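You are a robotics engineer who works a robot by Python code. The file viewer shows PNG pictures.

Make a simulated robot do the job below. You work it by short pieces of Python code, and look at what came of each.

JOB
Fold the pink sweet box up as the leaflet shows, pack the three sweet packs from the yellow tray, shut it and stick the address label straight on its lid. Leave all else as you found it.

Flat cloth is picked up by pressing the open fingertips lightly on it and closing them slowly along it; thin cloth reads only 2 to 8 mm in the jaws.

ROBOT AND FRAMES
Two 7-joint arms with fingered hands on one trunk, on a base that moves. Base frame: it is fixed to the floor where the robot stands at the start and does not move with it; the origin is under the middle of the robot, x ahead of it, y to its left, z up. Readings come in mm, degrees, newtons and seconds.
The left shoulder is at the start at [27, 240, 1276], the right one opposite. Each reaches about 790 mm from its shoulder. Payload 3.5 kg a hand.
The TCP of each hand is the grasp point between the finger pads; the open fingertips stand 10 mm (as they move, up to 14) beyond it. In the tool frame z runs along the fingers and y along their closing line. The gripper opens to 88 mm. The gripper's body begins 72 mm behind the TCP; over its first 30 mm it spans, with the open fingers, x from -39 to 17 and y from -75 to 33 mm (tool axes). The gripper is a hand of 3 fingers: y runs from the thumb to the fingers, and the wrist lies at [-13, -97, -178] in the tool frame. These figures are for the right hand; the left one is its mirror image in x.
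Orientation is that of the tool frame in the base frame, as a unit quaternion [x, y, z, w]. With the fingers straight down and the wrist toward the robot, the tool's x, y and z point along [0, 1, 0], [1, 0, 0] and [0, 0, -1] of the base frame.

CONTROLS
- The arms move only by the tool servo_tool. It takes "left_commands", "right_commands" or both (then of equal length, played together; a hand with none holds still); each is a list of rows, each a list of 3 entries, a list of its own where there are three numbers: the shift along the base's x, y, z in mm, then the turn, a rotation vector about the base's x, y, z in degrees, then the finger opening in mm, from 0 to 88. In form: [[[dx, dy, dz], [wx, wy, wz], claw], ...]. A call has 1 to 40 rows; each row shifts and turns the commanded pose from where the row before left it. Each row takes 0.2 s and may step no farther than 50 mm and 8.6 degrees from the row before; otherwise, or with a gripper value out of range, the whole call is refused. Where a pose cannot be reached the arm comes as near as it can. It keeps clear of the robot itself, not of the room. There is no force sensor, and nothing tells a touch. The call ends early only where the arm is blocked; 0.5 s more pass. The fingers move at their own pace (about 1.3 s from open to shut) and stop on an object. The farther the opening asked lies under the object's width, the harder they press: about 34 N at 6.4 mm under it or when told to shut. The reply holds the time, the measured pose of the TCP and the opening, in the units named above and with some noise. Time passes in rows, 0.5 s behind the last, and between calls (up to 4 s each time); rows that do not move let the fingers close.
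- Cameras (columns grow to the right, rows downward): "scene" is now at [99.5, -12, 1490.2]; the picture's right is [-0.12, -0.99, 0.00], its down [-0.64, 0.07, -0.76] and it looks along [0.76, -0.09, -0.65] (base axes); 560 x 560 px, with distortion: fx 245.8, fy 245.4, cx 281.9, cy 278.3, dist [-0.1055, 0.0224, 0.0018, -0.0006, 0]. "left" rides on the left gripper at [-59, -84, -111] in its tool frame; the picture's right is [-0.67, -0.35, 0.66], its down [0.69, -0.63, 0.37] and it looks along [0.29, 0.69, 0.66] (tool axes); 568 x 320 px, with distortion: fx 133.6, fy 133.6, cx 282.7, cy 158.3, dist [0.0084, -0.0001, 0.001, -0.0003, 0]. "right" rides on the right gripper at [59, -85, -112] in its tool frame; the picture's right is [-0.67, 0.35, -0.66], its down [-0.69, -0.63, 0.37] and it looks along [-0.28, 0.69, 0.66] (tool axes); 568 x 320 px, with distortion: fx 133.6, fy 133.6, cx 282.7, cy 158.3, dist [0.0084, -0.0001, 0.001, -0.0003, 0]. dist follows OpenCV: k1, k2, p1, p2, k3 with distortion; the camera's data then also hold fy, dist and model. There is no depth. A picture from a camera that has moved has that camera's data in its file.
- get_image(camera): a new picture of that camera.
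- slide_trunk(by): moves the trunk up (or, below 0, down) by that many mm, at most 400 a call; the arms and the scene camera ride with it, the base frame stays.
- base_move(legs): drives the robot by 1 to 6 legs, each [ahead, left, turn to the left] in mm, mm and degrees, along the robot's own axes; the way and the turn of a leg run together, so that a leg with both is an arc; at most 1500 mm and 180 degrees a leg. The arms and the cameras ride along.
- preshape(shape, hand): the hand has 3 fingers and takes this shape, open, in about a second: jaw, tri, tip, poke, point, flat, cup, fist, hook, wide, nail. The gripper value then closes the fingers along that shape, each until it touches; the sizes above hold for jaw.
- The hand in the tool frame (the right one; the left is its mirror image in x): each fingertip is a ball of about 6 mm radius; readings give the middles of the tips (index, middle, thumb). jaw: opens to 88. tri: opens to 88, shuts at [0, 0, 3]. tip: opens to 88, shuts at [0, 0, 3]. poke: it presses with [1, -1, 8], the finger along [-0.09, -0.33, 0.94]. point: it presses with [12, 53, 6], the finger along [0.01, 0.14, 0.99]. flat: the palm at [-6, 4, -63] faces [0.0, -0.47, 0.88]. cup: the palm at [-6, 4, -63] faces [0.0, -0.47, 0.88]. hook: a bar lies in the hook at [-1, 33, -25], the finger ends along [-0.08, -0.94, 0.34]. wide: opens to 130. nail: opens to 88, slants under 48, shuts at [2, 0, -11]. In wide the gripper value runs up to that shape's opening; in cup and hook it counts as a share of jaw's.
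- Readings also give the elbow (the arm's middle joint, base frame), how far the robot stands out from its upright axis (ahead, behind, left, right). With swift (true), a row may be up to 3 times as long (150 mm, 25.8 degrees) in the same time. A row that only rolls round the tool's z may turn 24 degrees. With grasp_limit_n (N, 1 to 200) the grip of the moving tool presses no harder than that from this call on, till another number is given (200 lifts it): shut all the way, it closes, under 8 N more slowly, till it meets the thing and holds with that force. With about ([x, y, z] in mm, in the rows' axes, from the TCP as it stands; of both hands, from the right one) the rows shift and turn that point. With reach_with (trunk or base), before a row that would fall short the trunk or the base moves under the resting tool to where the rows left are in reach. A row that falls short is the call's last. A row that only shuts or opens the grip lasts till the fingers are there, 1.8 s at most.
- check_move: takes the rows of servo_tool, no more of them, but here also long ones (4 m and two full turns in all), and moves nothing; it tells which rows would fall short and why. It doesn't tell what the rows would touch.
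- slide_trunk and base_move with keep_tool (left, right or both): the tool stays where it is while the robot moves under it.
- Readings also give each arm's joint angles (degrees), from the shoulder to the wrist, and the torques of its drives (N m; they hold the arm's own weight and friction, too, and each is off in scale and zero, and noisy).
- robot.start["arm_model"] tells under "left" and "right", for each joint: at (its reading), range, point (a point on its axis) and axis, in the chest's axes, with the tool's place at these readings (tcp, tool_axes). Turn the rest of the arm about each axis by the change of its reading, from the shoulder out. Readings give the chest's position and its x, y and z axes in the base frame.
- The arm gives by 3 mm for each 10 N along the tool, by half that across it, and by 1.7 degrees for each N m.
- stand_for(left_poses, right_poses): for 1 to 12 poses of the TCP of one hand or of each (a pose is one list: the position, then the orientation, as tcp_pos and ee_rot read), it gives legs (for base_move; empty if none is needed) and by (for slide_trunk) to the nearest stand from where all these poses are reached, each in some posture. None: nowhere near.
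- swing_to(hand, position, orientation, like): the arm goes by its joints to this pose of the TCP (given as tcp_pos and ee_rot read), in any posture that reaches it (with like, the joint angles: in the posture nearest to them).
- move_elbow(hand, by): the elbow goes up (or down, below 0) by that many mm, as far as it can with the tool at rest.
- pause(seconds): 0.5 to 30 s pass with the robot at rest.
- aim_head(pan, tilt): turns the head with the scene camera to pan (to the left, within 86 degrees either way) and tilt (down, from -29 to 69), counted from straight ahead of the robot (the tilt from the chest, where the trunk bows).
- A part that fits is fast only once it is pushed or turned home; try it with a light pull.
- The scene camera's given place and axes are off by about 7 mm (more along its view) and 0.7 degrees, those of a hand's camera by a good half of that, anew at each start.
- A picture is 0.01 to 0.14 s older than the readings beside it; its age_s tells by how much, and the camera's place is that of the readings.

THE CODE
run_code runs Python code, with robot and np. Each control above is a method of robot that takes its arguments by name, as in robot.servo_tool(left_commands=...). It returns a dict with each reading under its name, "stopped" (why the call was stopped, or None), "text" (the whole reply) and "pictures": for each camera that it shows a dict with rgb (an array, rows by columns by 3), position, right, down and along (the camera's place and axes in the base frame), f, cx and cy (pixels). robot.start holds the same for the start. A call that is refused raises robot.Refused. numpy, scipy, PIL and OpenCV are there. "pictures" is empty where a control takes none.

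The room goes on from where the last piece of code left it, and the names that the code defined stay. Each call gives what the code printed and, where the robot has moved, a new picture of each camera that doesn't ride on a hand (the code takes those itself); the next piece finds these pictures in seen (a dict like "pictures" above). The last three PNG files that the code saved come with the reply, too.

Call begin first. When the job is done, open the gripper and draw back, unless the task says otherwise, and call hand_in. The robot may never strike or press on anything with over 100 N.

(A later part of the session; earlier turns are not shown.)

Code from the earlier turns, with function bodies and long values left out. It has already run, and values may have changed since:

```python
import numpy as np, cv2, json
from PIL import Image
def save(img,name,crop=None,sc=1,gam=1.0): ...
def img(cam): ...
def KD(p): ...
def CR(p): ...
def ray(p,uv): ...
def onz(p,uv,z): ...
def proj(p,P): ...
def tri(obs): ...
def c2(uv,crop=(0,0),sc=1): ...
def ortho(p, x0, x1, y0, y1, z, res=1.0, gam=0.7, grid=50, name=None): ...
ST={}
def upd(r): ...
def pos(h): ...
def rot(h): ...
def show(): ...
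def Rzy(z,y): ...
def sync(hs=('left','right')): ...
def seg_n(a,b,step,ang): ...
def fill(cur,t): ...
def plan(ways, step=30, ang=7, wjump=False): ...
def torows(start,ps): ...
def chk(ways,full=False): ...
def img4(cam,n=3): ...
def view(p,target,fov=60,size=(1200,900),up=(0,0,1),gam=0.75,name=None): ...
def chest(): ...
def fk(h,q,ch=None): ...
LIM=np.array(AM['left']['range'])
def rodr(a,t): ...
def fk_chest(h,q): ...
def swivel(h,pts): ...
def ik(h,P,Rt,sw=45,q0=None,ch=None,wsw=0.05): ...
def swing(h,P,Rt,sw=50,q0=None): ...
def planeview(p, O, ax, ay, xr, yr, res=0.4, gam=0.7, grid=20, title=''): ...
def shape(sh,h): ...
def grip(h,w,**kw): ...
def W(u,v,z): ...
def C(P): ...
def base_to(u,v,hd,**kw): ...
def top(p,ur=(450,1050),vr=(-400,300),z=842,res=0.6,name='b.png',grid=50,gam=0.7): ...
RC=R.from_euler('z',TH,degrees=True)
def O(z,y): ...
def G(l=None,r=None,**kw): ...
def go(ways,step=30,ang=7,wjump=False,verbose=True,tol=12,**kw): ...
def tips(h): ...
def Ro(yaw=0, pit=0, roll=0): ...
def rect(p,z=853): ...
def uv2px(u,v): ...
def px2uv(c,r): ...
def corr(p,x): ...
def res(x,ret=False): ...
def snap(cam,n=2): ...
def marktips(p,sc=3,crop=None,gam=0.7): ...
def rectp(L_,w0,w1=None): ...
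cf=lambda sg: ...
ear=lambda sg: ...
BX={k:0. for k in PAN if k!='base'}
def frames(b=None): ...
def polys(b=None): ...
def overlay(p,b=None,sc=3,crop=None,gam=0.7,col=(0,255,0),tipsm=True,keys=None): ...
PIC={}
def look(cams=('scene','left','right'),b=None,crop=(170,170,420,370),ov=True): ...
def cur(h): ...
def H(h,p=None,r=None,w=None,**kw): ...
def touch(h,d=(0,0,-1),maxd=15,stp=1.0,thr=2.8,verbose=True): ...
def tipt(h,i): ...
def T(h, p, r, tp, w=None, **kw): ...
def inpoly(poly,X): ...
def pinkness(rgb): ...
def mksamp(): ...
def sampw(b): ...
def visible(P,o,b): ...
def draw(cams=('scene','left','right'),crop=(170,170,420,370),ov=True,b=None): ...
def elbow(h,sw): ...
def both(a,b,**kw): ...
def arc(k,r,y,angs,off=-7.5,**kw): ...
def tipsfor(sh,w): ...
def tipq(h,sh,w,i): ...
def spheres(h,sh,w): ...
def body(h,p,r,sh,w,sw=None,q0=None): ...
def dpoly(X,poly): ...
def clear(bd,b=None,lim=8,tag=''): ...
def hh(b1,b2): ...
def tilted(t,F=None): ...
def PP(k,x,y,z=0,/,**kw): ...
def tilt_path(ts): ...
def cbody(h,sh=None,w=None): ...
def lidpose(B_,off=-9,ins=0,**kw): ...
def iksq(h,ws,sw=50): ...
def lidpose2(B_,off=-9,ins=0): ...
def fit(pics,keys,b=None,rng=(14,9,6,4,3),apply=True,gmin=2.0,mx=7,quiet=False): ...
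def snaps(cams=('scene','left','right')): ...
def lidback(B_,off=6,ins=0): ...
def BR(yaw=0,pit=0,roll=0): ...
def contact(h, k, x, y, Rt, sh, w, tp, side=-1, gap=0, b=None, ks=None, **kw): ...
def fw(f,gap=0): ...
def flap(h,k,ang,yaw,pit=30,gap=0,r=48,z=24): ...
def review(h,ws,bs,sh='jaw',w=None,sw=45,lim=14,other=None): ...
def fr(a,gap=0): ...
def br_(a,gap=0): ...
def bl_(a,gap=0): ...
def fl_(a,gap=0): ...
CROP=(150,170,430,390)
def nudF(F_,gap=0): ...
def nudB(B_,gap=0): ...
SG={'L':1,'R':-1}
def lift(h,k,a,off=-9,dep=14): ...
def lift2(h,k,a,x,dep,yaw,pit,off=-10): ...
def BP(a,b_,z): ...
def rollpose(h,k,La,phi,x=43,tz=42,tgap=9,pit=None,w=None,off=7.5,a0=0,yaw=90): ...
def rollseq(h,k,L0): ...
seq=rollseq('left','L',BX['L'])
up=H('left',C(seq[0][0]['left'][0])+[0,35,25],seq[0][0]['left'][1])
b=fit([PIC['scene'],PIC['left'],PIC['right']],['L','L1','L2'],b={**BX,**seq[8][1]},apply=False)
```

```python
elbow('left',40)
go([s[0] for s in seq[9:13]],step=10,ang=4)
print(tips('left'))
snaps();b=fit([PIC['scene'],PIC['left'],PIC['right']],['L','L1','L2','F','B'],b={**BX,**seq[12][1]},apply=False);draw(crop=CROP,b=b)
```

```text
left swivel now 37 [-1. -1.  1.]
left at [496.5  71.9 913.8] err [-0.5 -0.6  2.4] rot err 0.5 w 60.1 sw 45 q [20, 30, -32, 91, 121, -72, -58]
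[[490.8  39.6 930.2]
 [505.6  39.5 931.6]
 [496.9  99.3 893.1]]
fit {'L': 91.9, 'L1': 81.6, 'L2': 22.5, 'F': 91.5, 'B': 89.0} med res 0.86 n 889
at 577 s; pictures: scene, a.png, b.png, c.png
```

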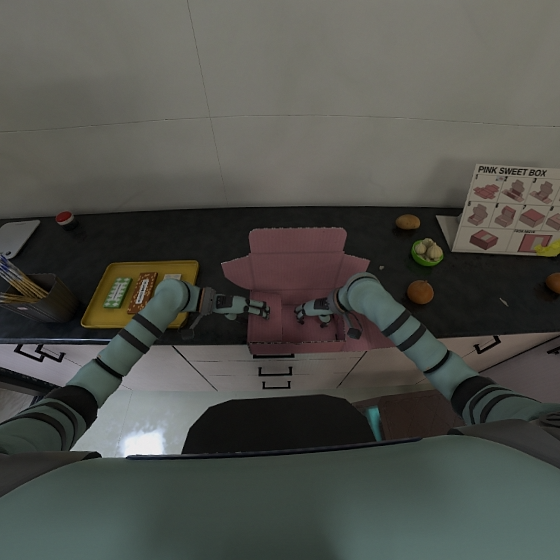

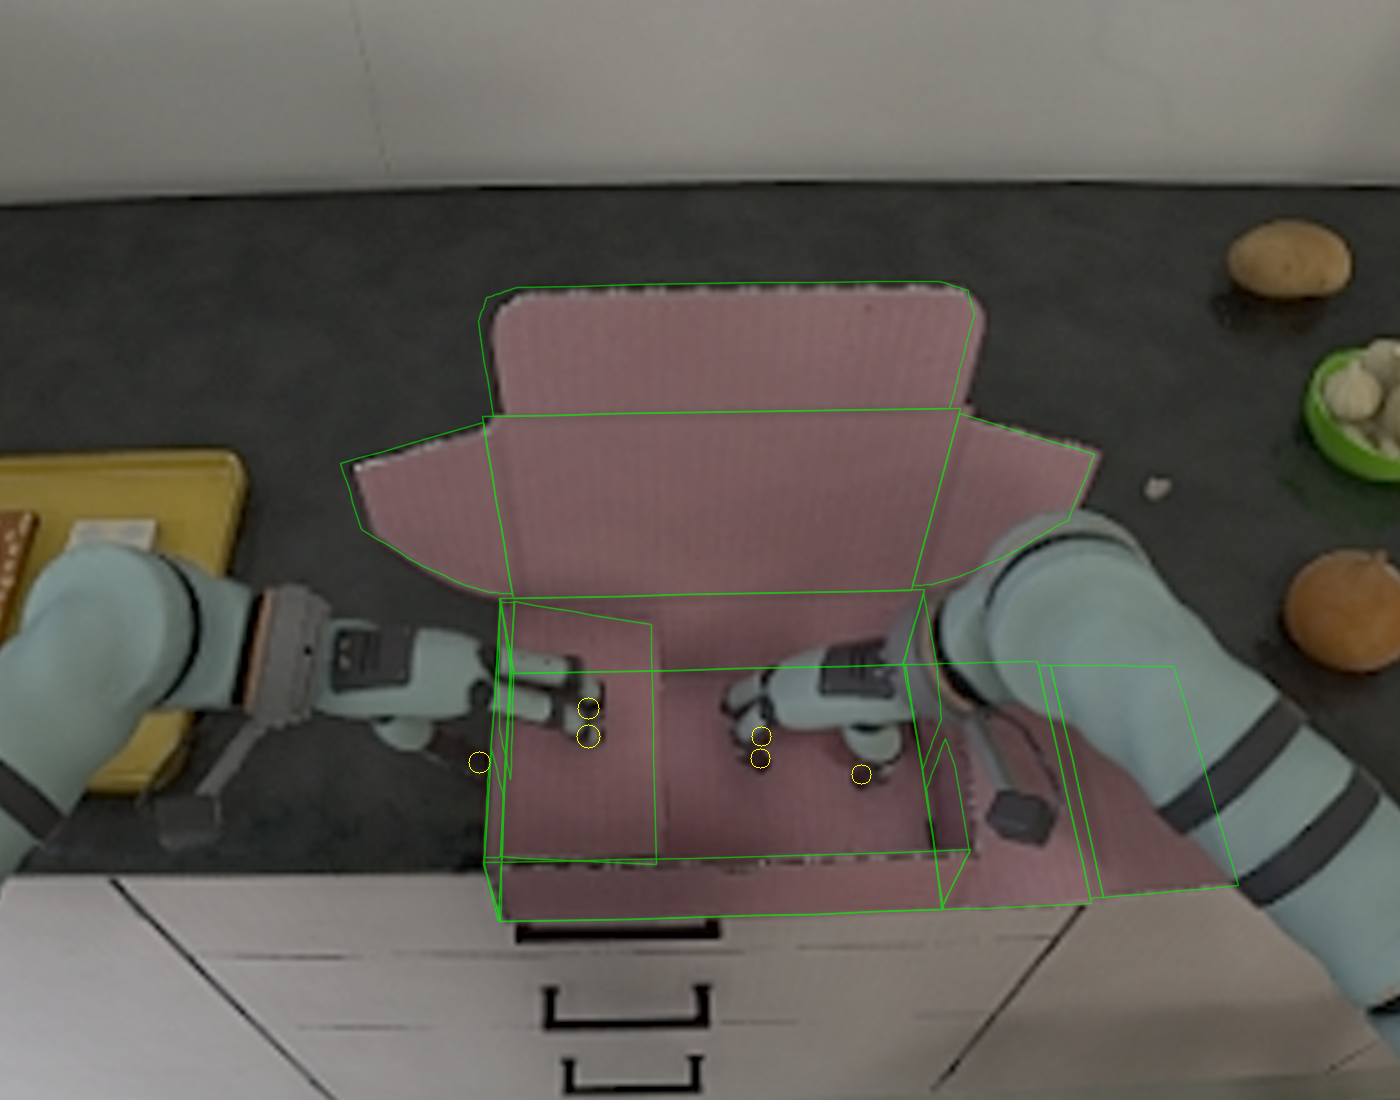

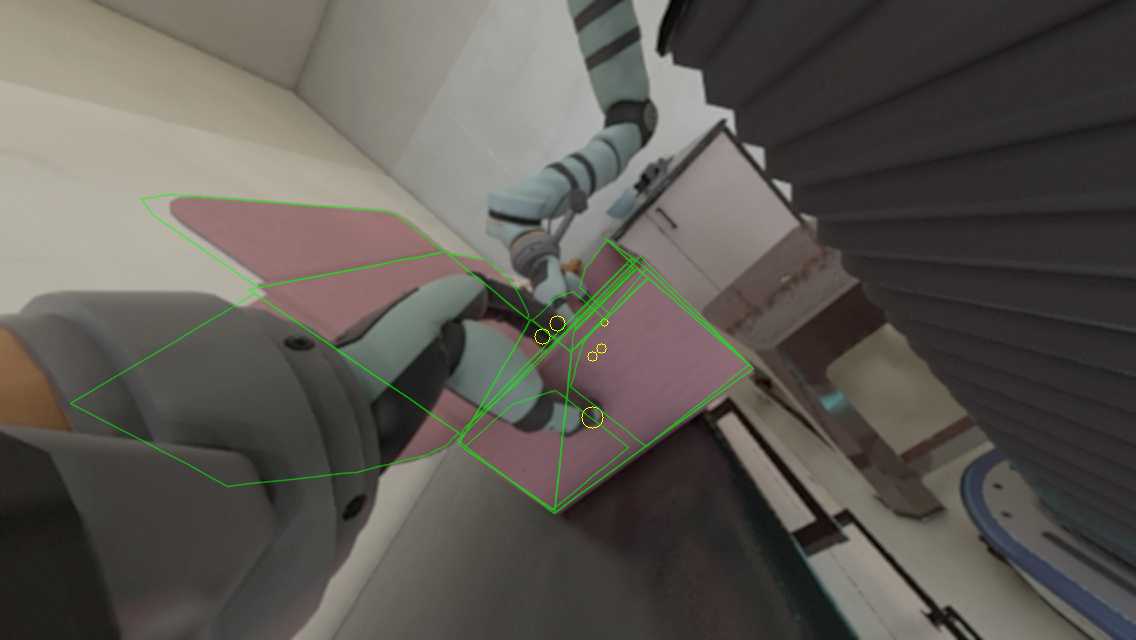

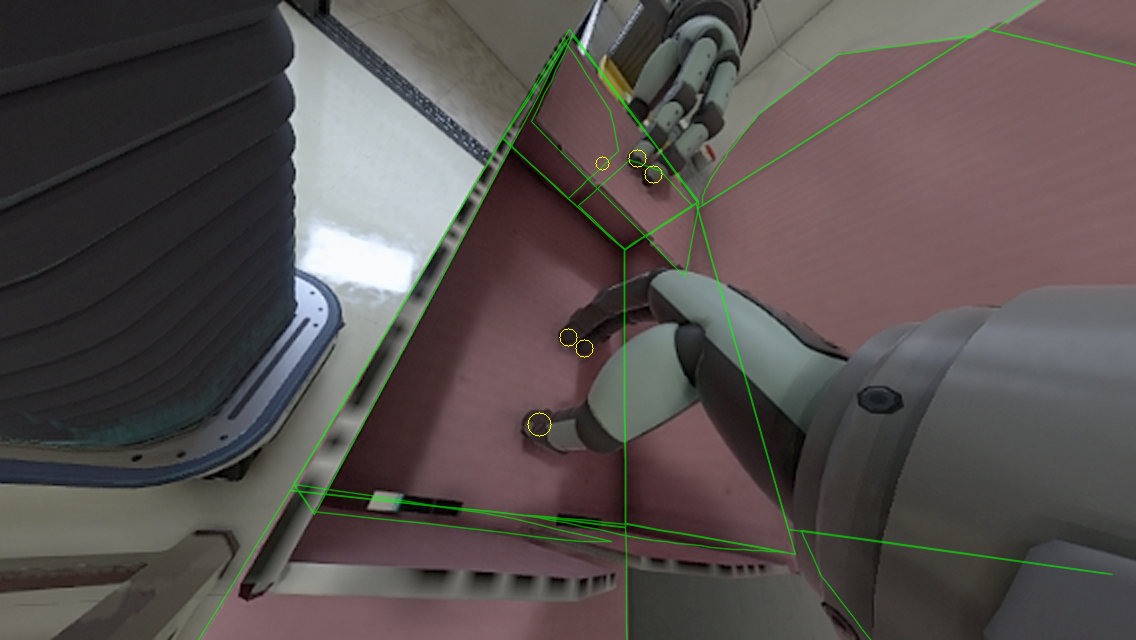

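```python
b=fit(list(PIC.values())[:3] if False else [PIC['scene'],PIC['left'],PIC['right']],['u','v','yaw','L','L1','F','B'],b={**BX,'L':90,'L1':55,'L2':55},apply=False);draw(crop=CROP,b=b)
view(PIC['right'],W(*PP('base',0,100,40)),fov=70,size=(1200,900),name='b.png');
```

```text
fit {'u': 497.5, 'v': -28.1, 'yaw': -0.8, 'L': 90.9, 'L1': 53.7, 'F': 91.4, 'B': 89.1} med res 0.84 n 877
at 577 s; pictures: a.png, c.png, b.png
```

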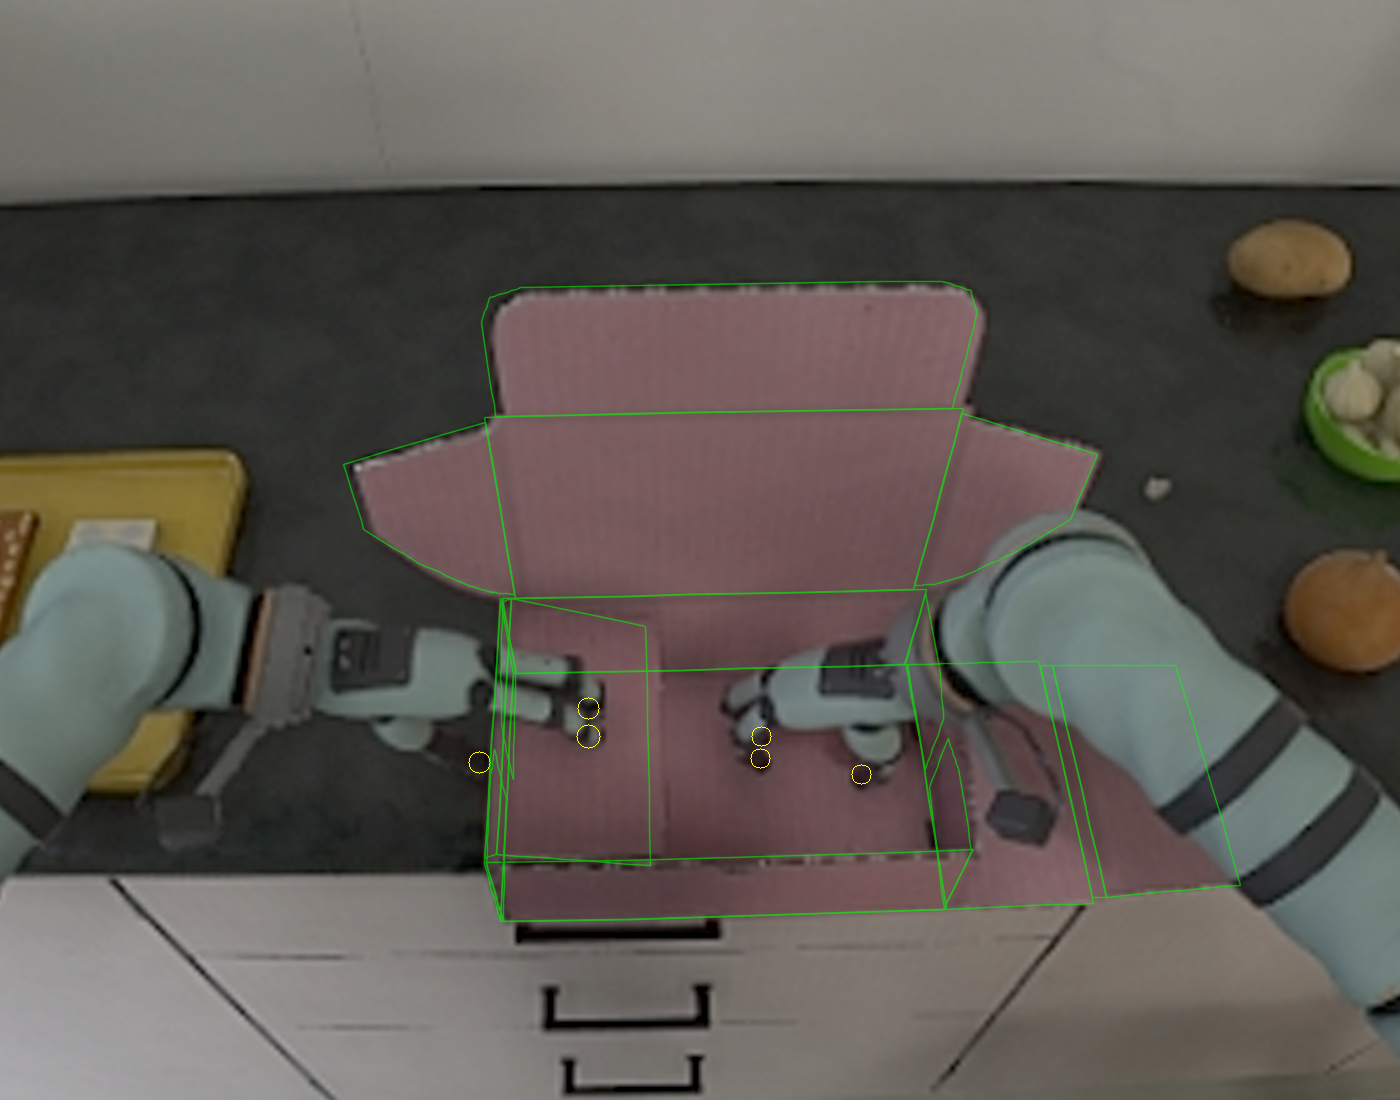

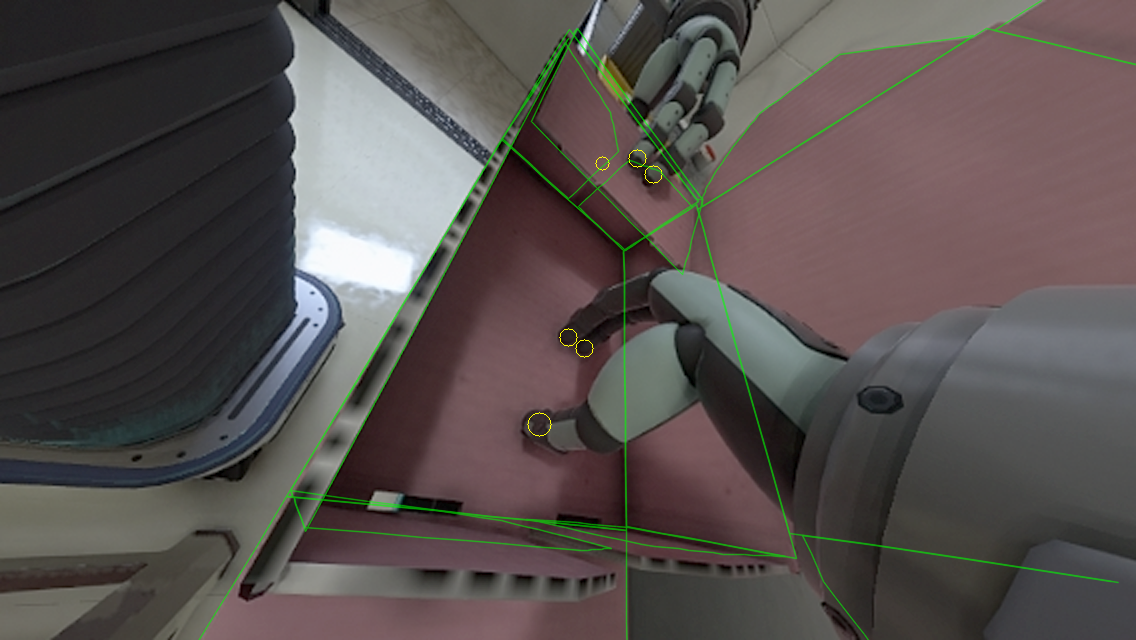

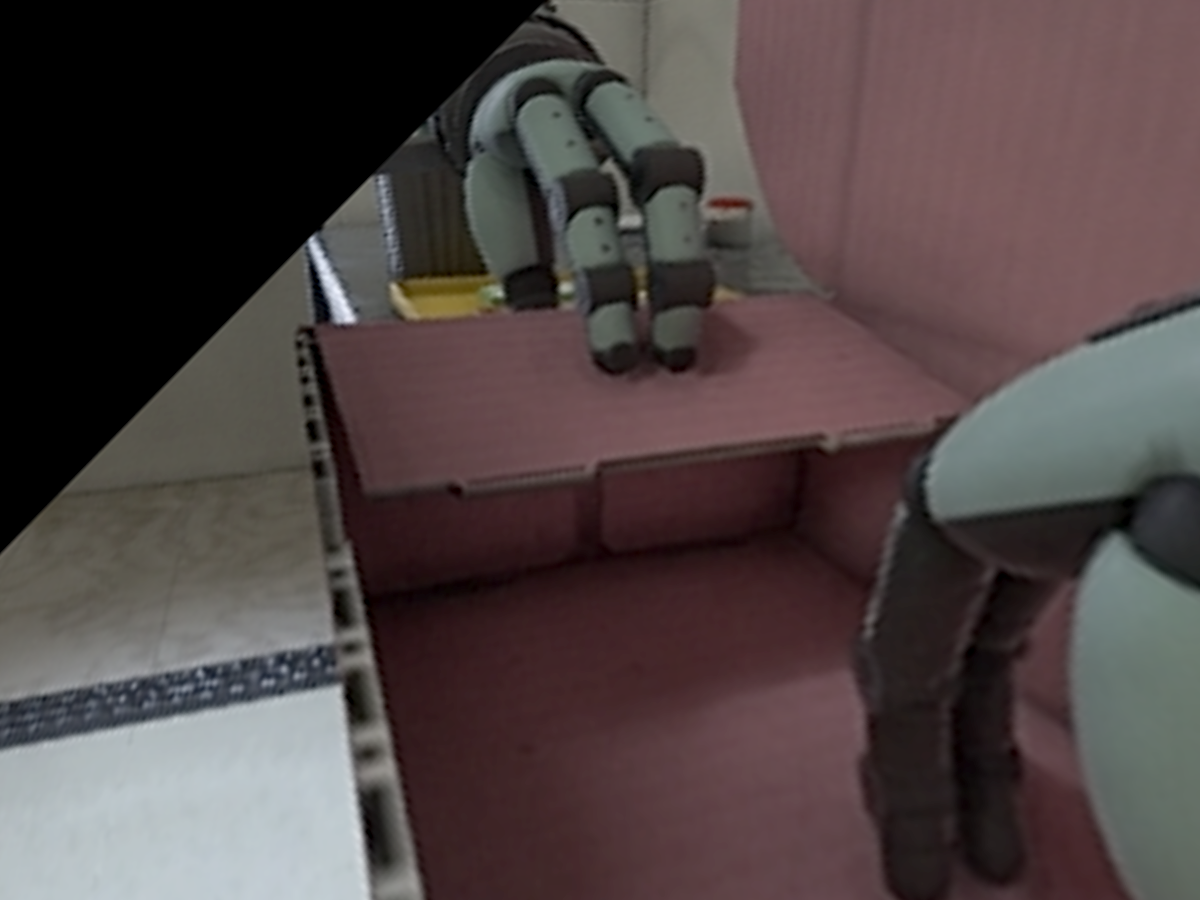

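```python
BX['v']=-28.3
seq=rollseq('left','L',50)
go([s[0] for s in seq[13:16]],step=8,ang=4)
print(tips('left'),[round(s[3]) for s in seq[13:16]])
snaps();b=fit([PIC['scene'],PIC['left'],PIC['right']],['u','v','yaw','L','L2'],b={**BX,**seq[15][1]},apply=False);draw(crop=CROP,b=b)
view(PIC['right'],W(*PP('base',0,100,40)),fov=60,size=(1200,900),name='c.png');
```

```text
left at [496.1  75.  899.6] err [-1.  -4.   1.9] rot err 0.2 w 33.3 sw 54 q [29, 35, -43, 98, 100, -71, -33]
[[490.3  51.4 901.7]
 [504.6  51.1 901.7]
 [496.6  91.3 894.7]] [44, 35, 25]
fit {'u': 498.2, 'v': -30.5, 'yaw': -0.5, 'L': 88.7, 'L2': 68.5} med res 0.95 n 839
at 579 s; pictures: scene, a.png, b.png, c.png
```

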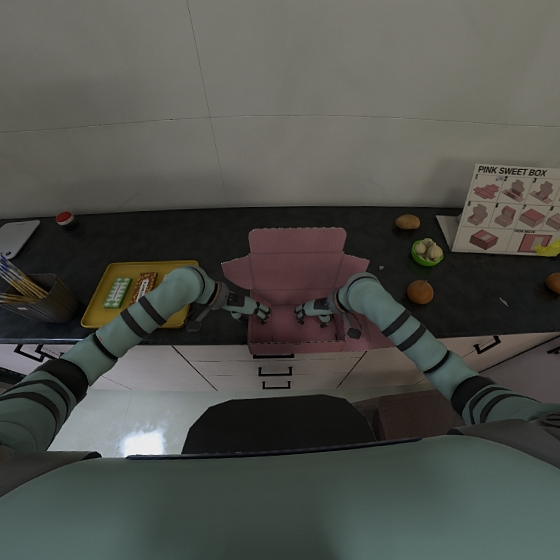

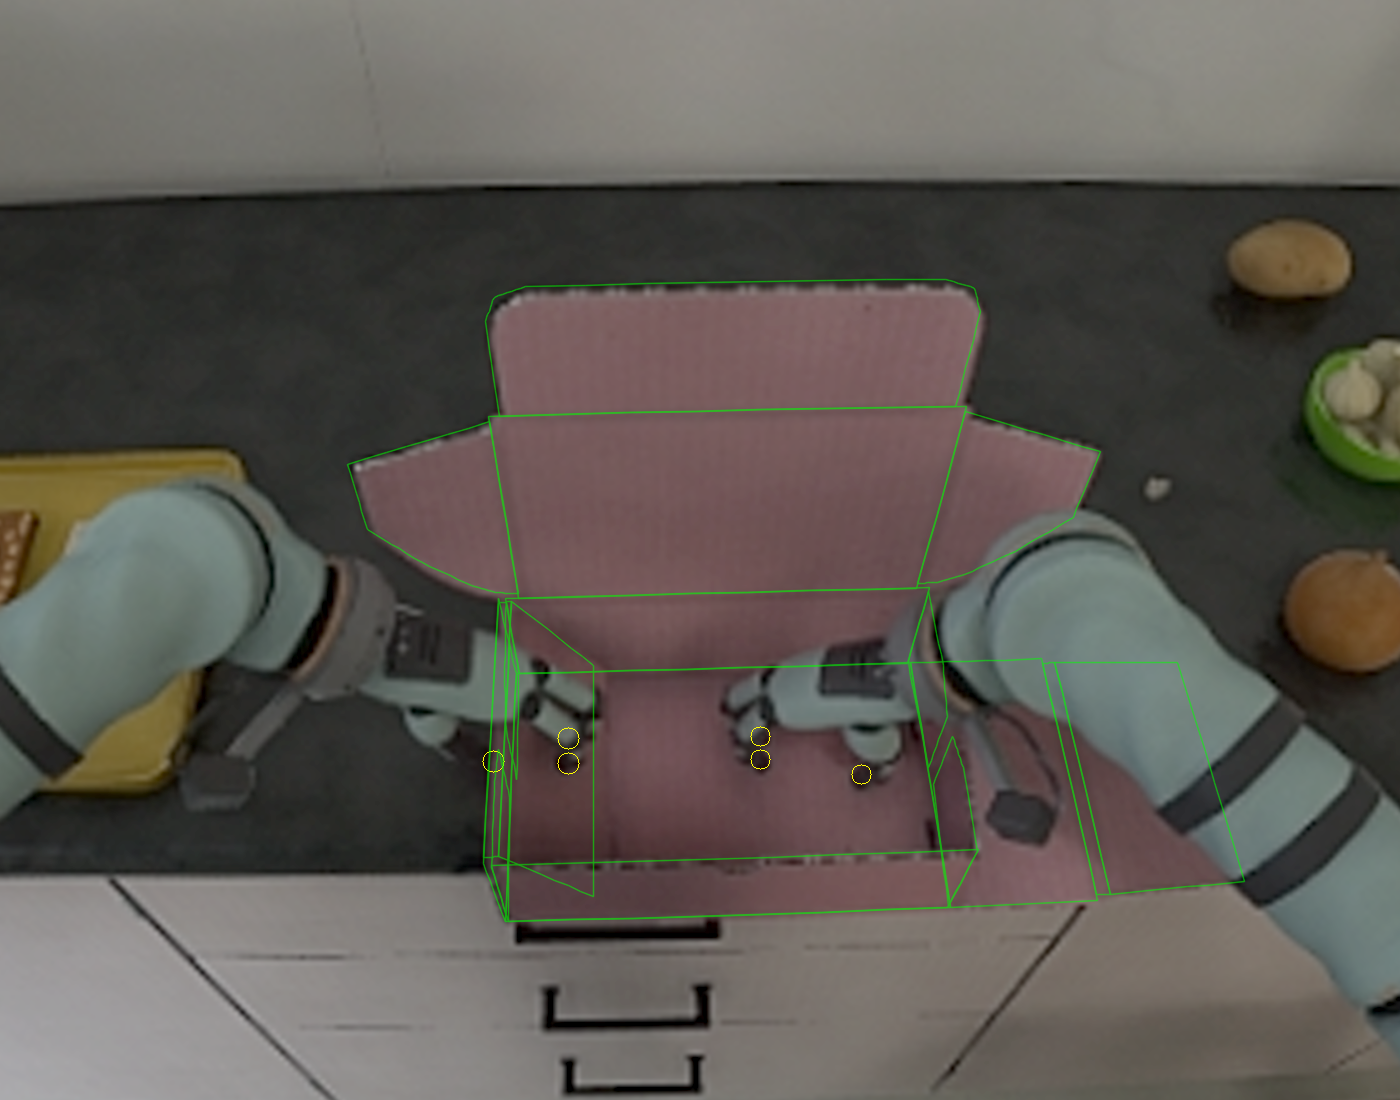

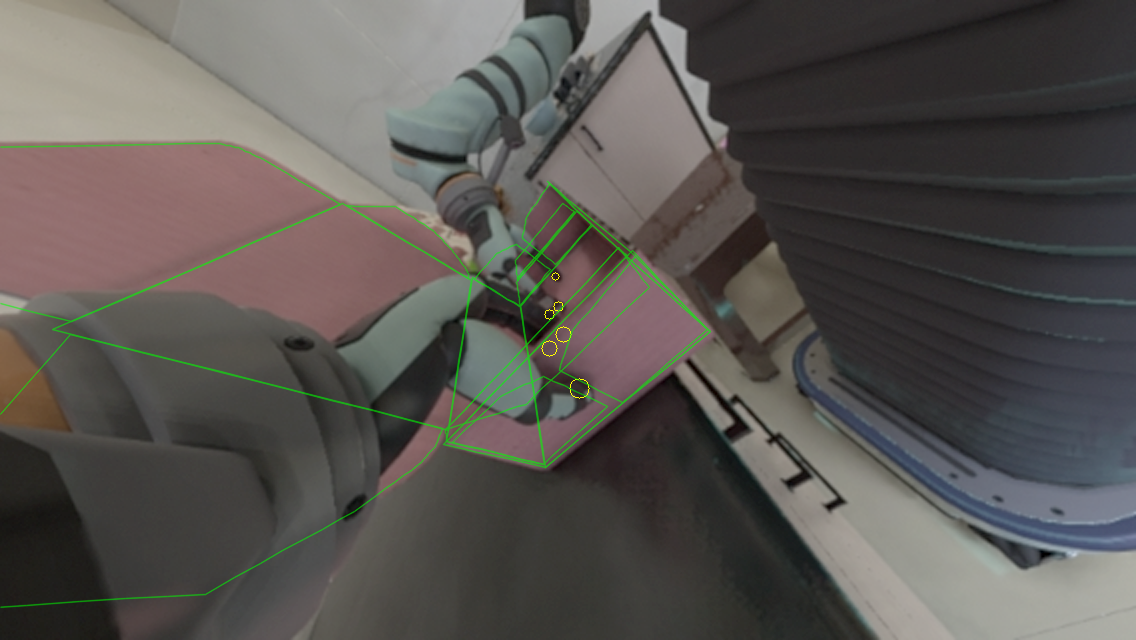

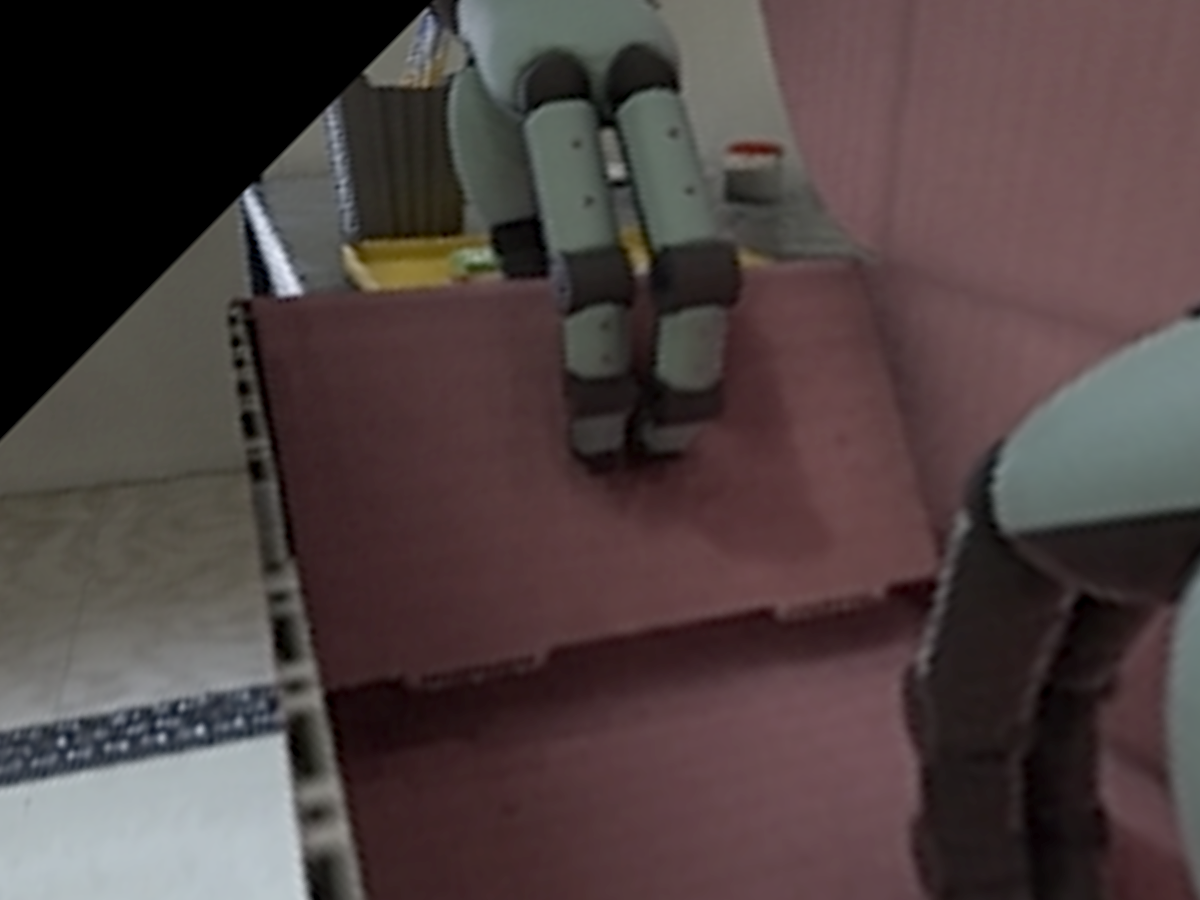

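```python
BX['v']=-29.5
seq=rollseq('left','L',50)
go([s[0] for s in seq[16:18]],step=6,ang=3)
print(tips('left'),[round(s[3]) for s in seq[16:18]])
snaps();b=fit([PIC['scene'],PIC['left'],PIC['right']],['u','v','yaw','L','L2'],b={**BX,**seq[17][1],'L2':82},apply=False);draw(crop=CROP,b=b)
view(PIC['right'],W(*PP('base',0,100,40)),fov=60,size=(1200,900),name='c.png');
```

```text
left at [495.3  81.6 897.5] err [-1.9 -2.5  2.9] rot err 0.4 w 23.5 sw 57 q [33, 35, -47, 100, 94, -75, -23]
[[490.8  64.1 895.5]
 [503.9  62.6 895.8]
 [493.7  92.1 896.4]] [18, 11]
fit {'u': 498.1, 'v': -31.3, 'yaw': -0.5, 'L': 88.9, 'L2': 69.9} med res 0.96 n 857
at 580 s; pictures: scene, a.png, b.png, c.png
```

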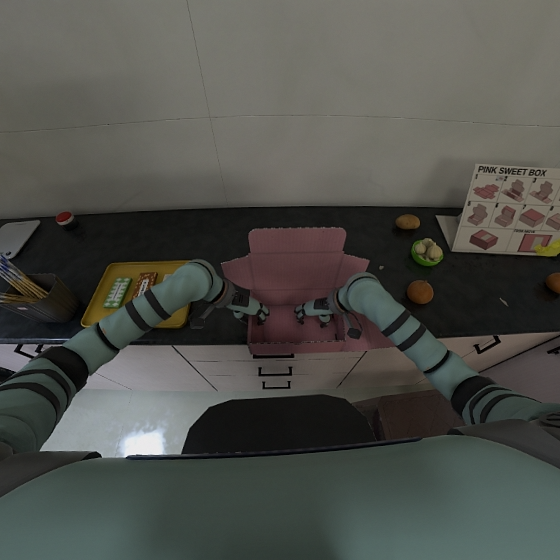

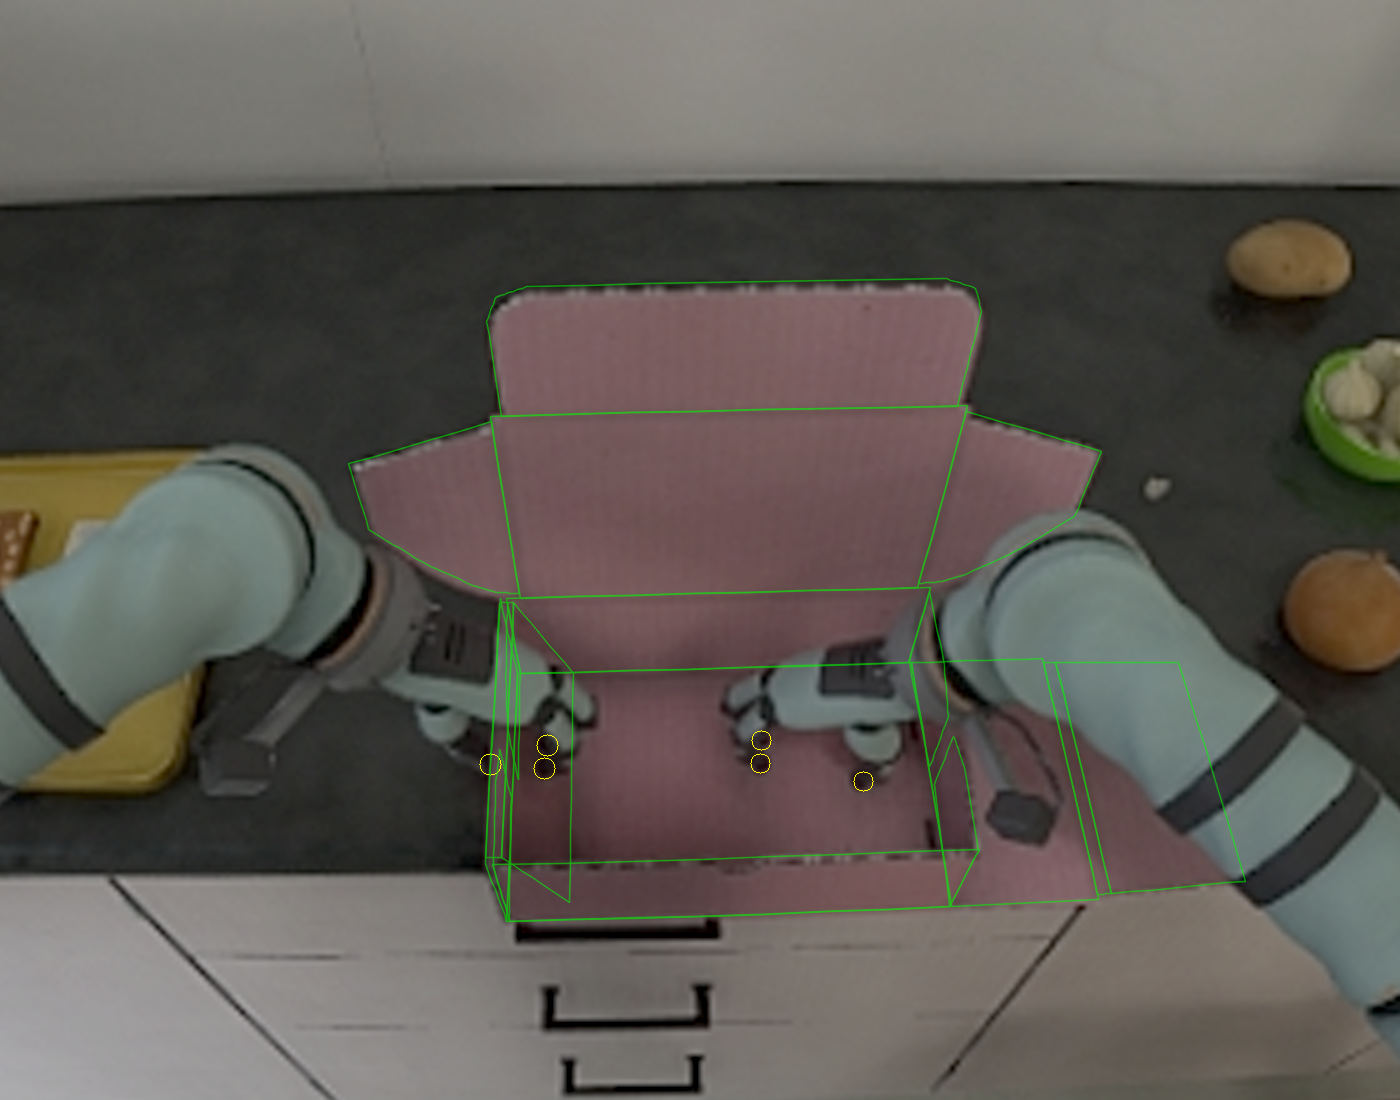

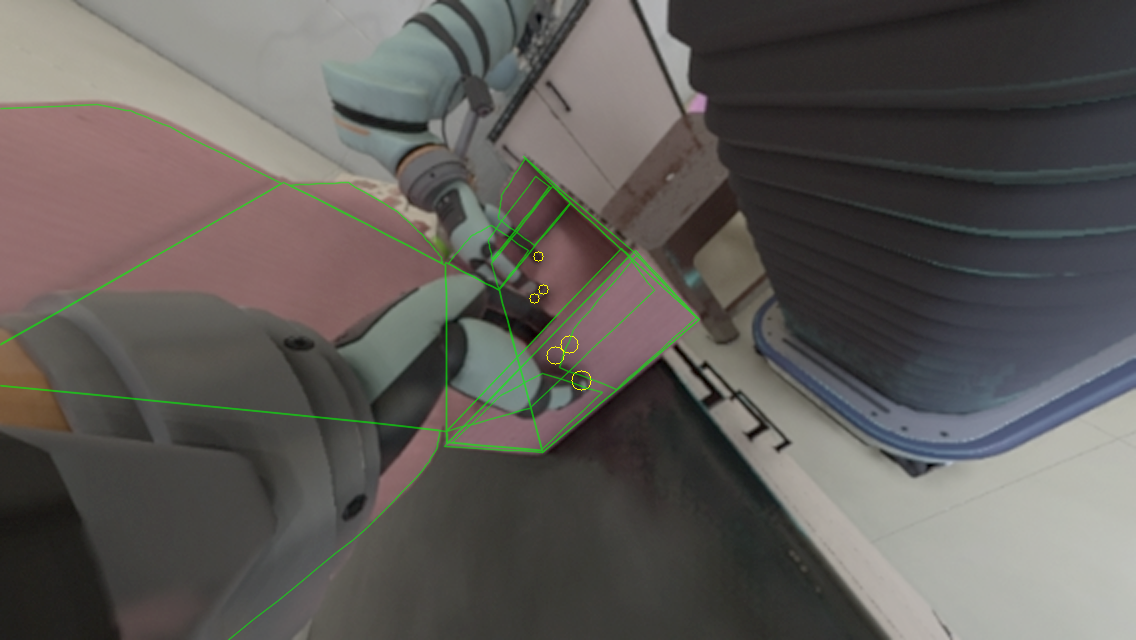

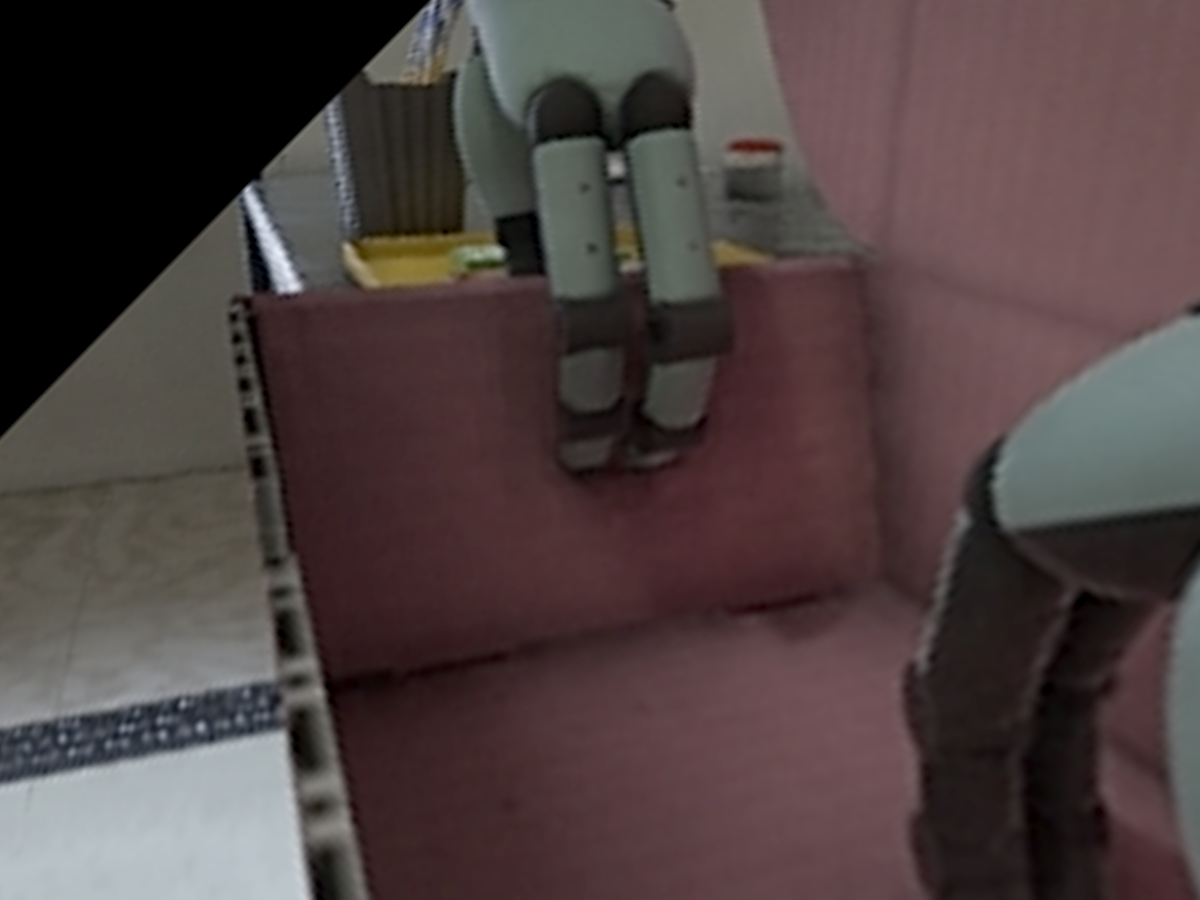

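```python
grip('left',0)
print(tips('left'),ST['left_width'],C(pos('left'))-cur('left'))
upd(robot.pause(seconds=1))
print(tips('left'),ST['left_width'],C(pos('left'))-cur('left'))
snaps();b=fit([PIC['scene'],PIC['left'],PIC['right']],['u','v','yaw','L','L2'],b={**BX,**seq[17][1],'L2':82},apply=False);draw(crop=CROP,b=b)
view(PIC['right'],W(*PP('base',0,100,40)),fov=60,size=(1200,900),name='c.png');
```

```text
[[489.8  65.2 896.1]
 [504.4  63.7 896.1]
 [493.7  92.1 896.8]] 21.0 [-1.9 -2.5  3.3]
[[492.3  65.5 896. ]
 [507.8  63.9 896.2]
 [498.1  91.2 895.4]] 19.9 [ 1.4 -2.8  2.8]
fit {'u': 498.5, 'v': -31.3, 'yaw': -0.6, 'L': 86.7, 'L2': 69.1} med res 0.95 n 866
at 582 s; pictures: scene, a.png, b.png, c.png
```

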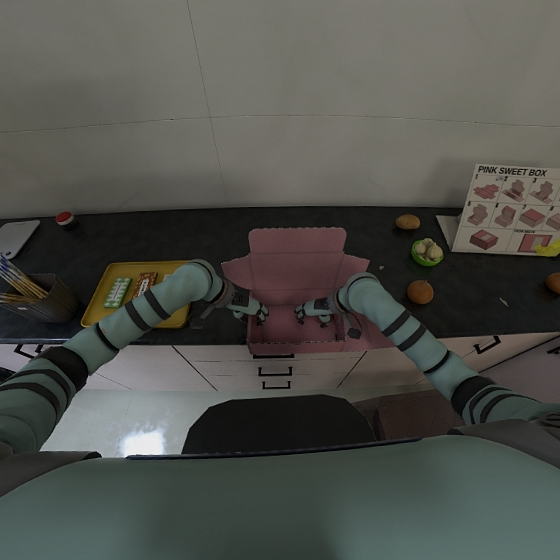

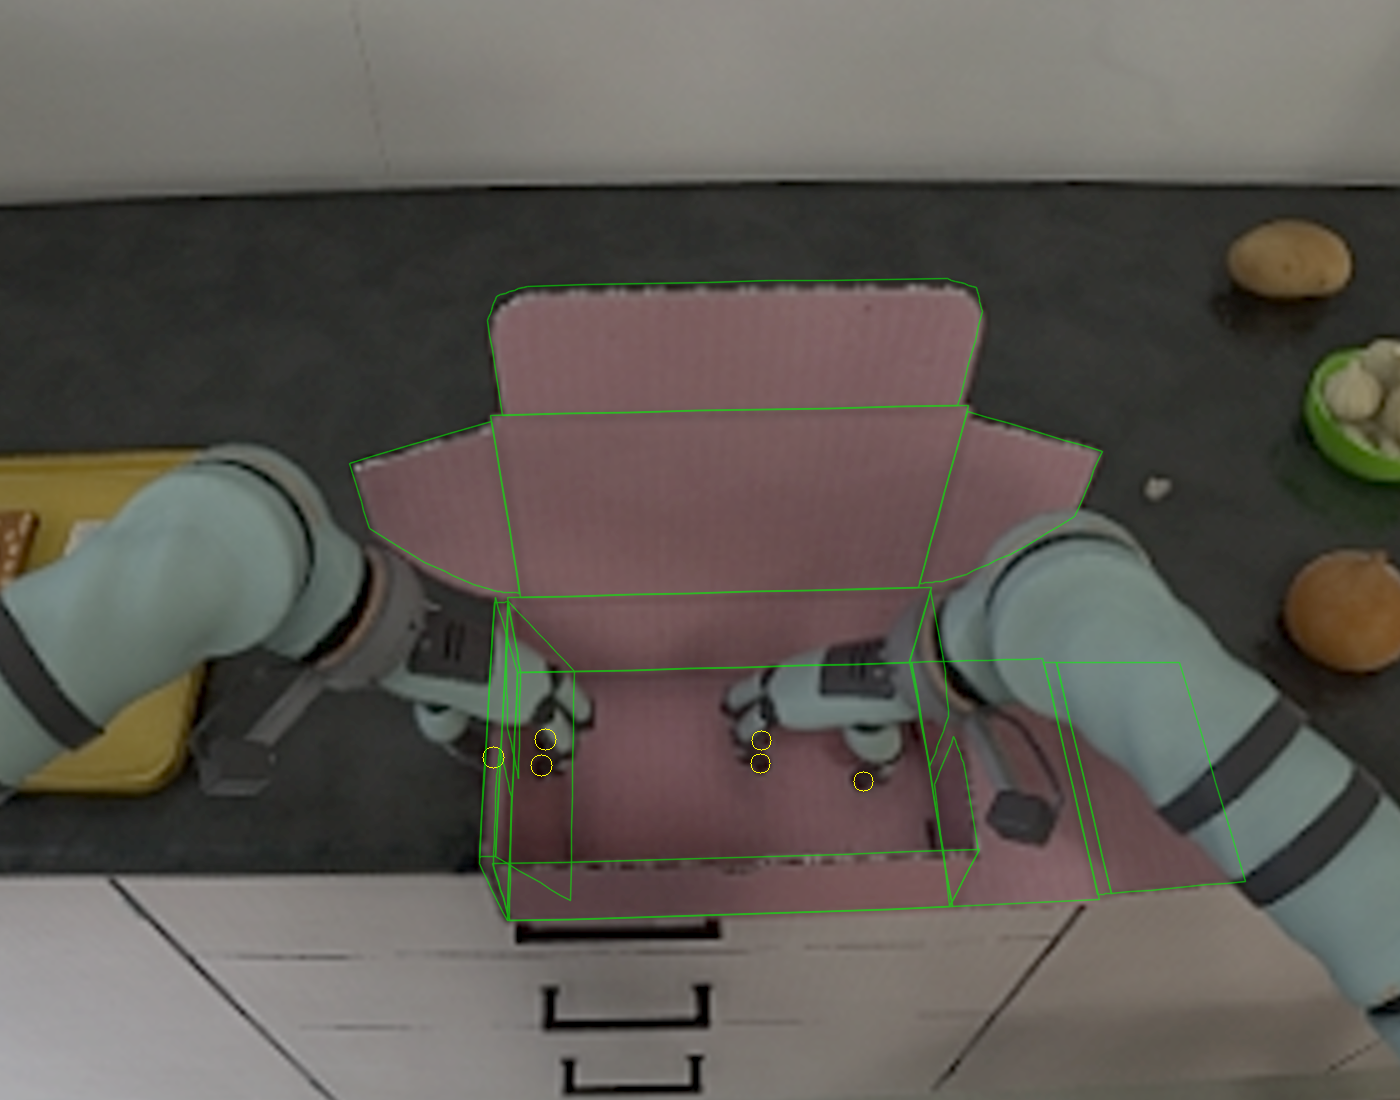

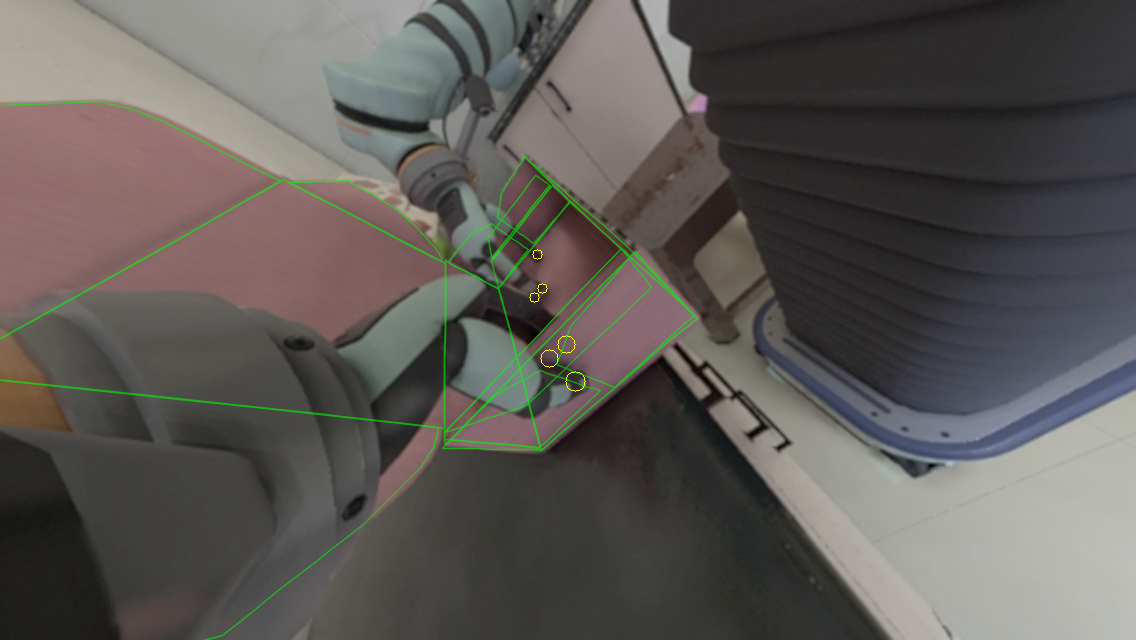

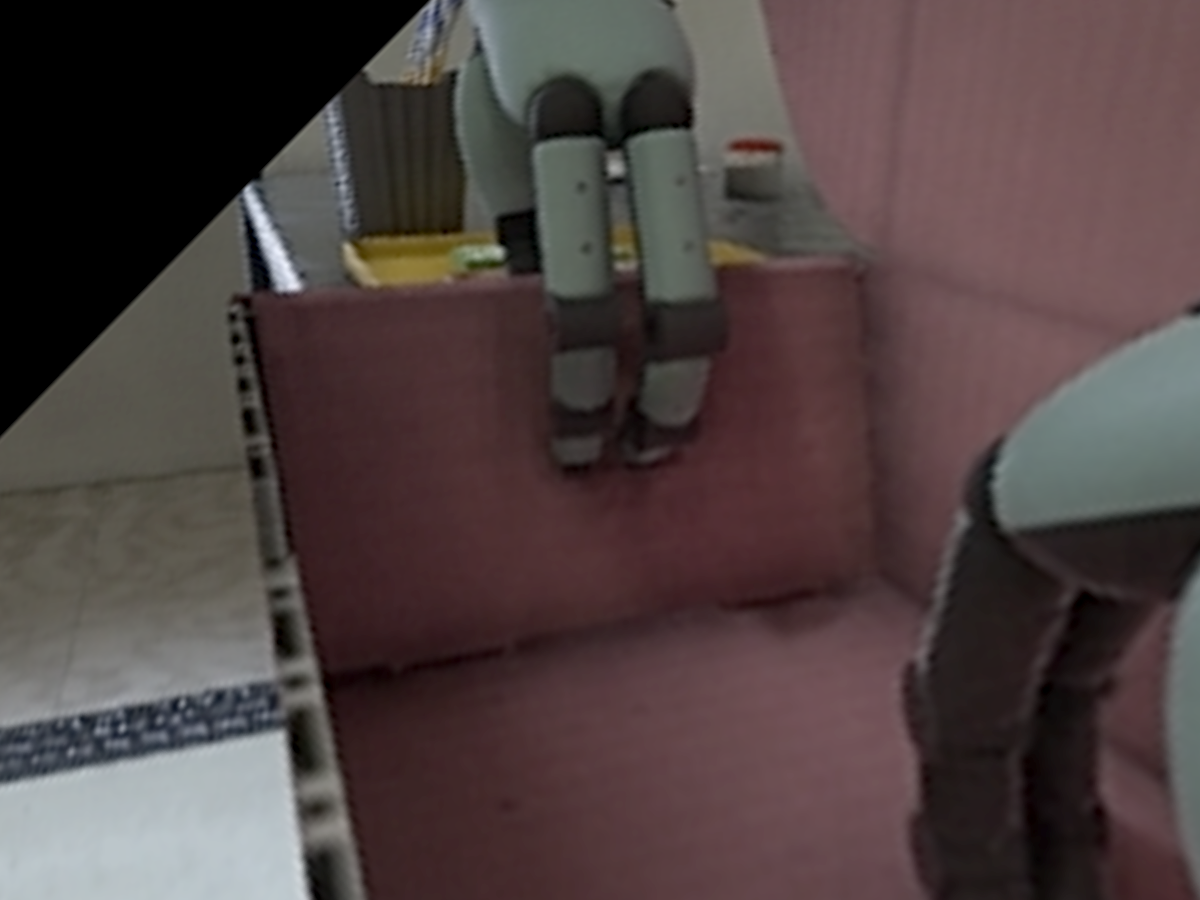

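```python
BX.update(u=498.2,v=-30.5,yaw=-0.6)
def baseview(p,ar=(-90,90),br=(-130,130),z=1.5,res=0.25,gam=0.55,title=''):
    F=frames()['base'];O=W(*PP('base',0,0,z));ax=RC.apply(F[0]@[0,-1,0]);ay=RC.apply(F[0]@[1,0,0])
    return planeview(p,O,ax,ay,(-br[1],-br[0]),ar,res,gam,10,title)
PIC['right']=snap('right',4);PIC['scene']=snap('scene',4)
im=np.hstack([baseview(PIC[c],br=(30,135),res=0.2,title=c) for c in('right','scene')]);Image.fromarray(im).save('a.png')
vv=view(PIC['right'],W(*PP('base',0,100,10)),fov=45,size=(1400,700),gam=0.5,name='b.png')
print(ST['left_joint torques'],ST['left_fingertips'])
```

```text
[8.97, 4.5, 5.18, 1.62, -0.09, -0.15, -0.1] [[-6.1, 15.8, 2.0], [9.4, 17.2, 1.9], [-0.6, -10.0, 1.6]]
at 582 s; pictures: a.png, b.png
```

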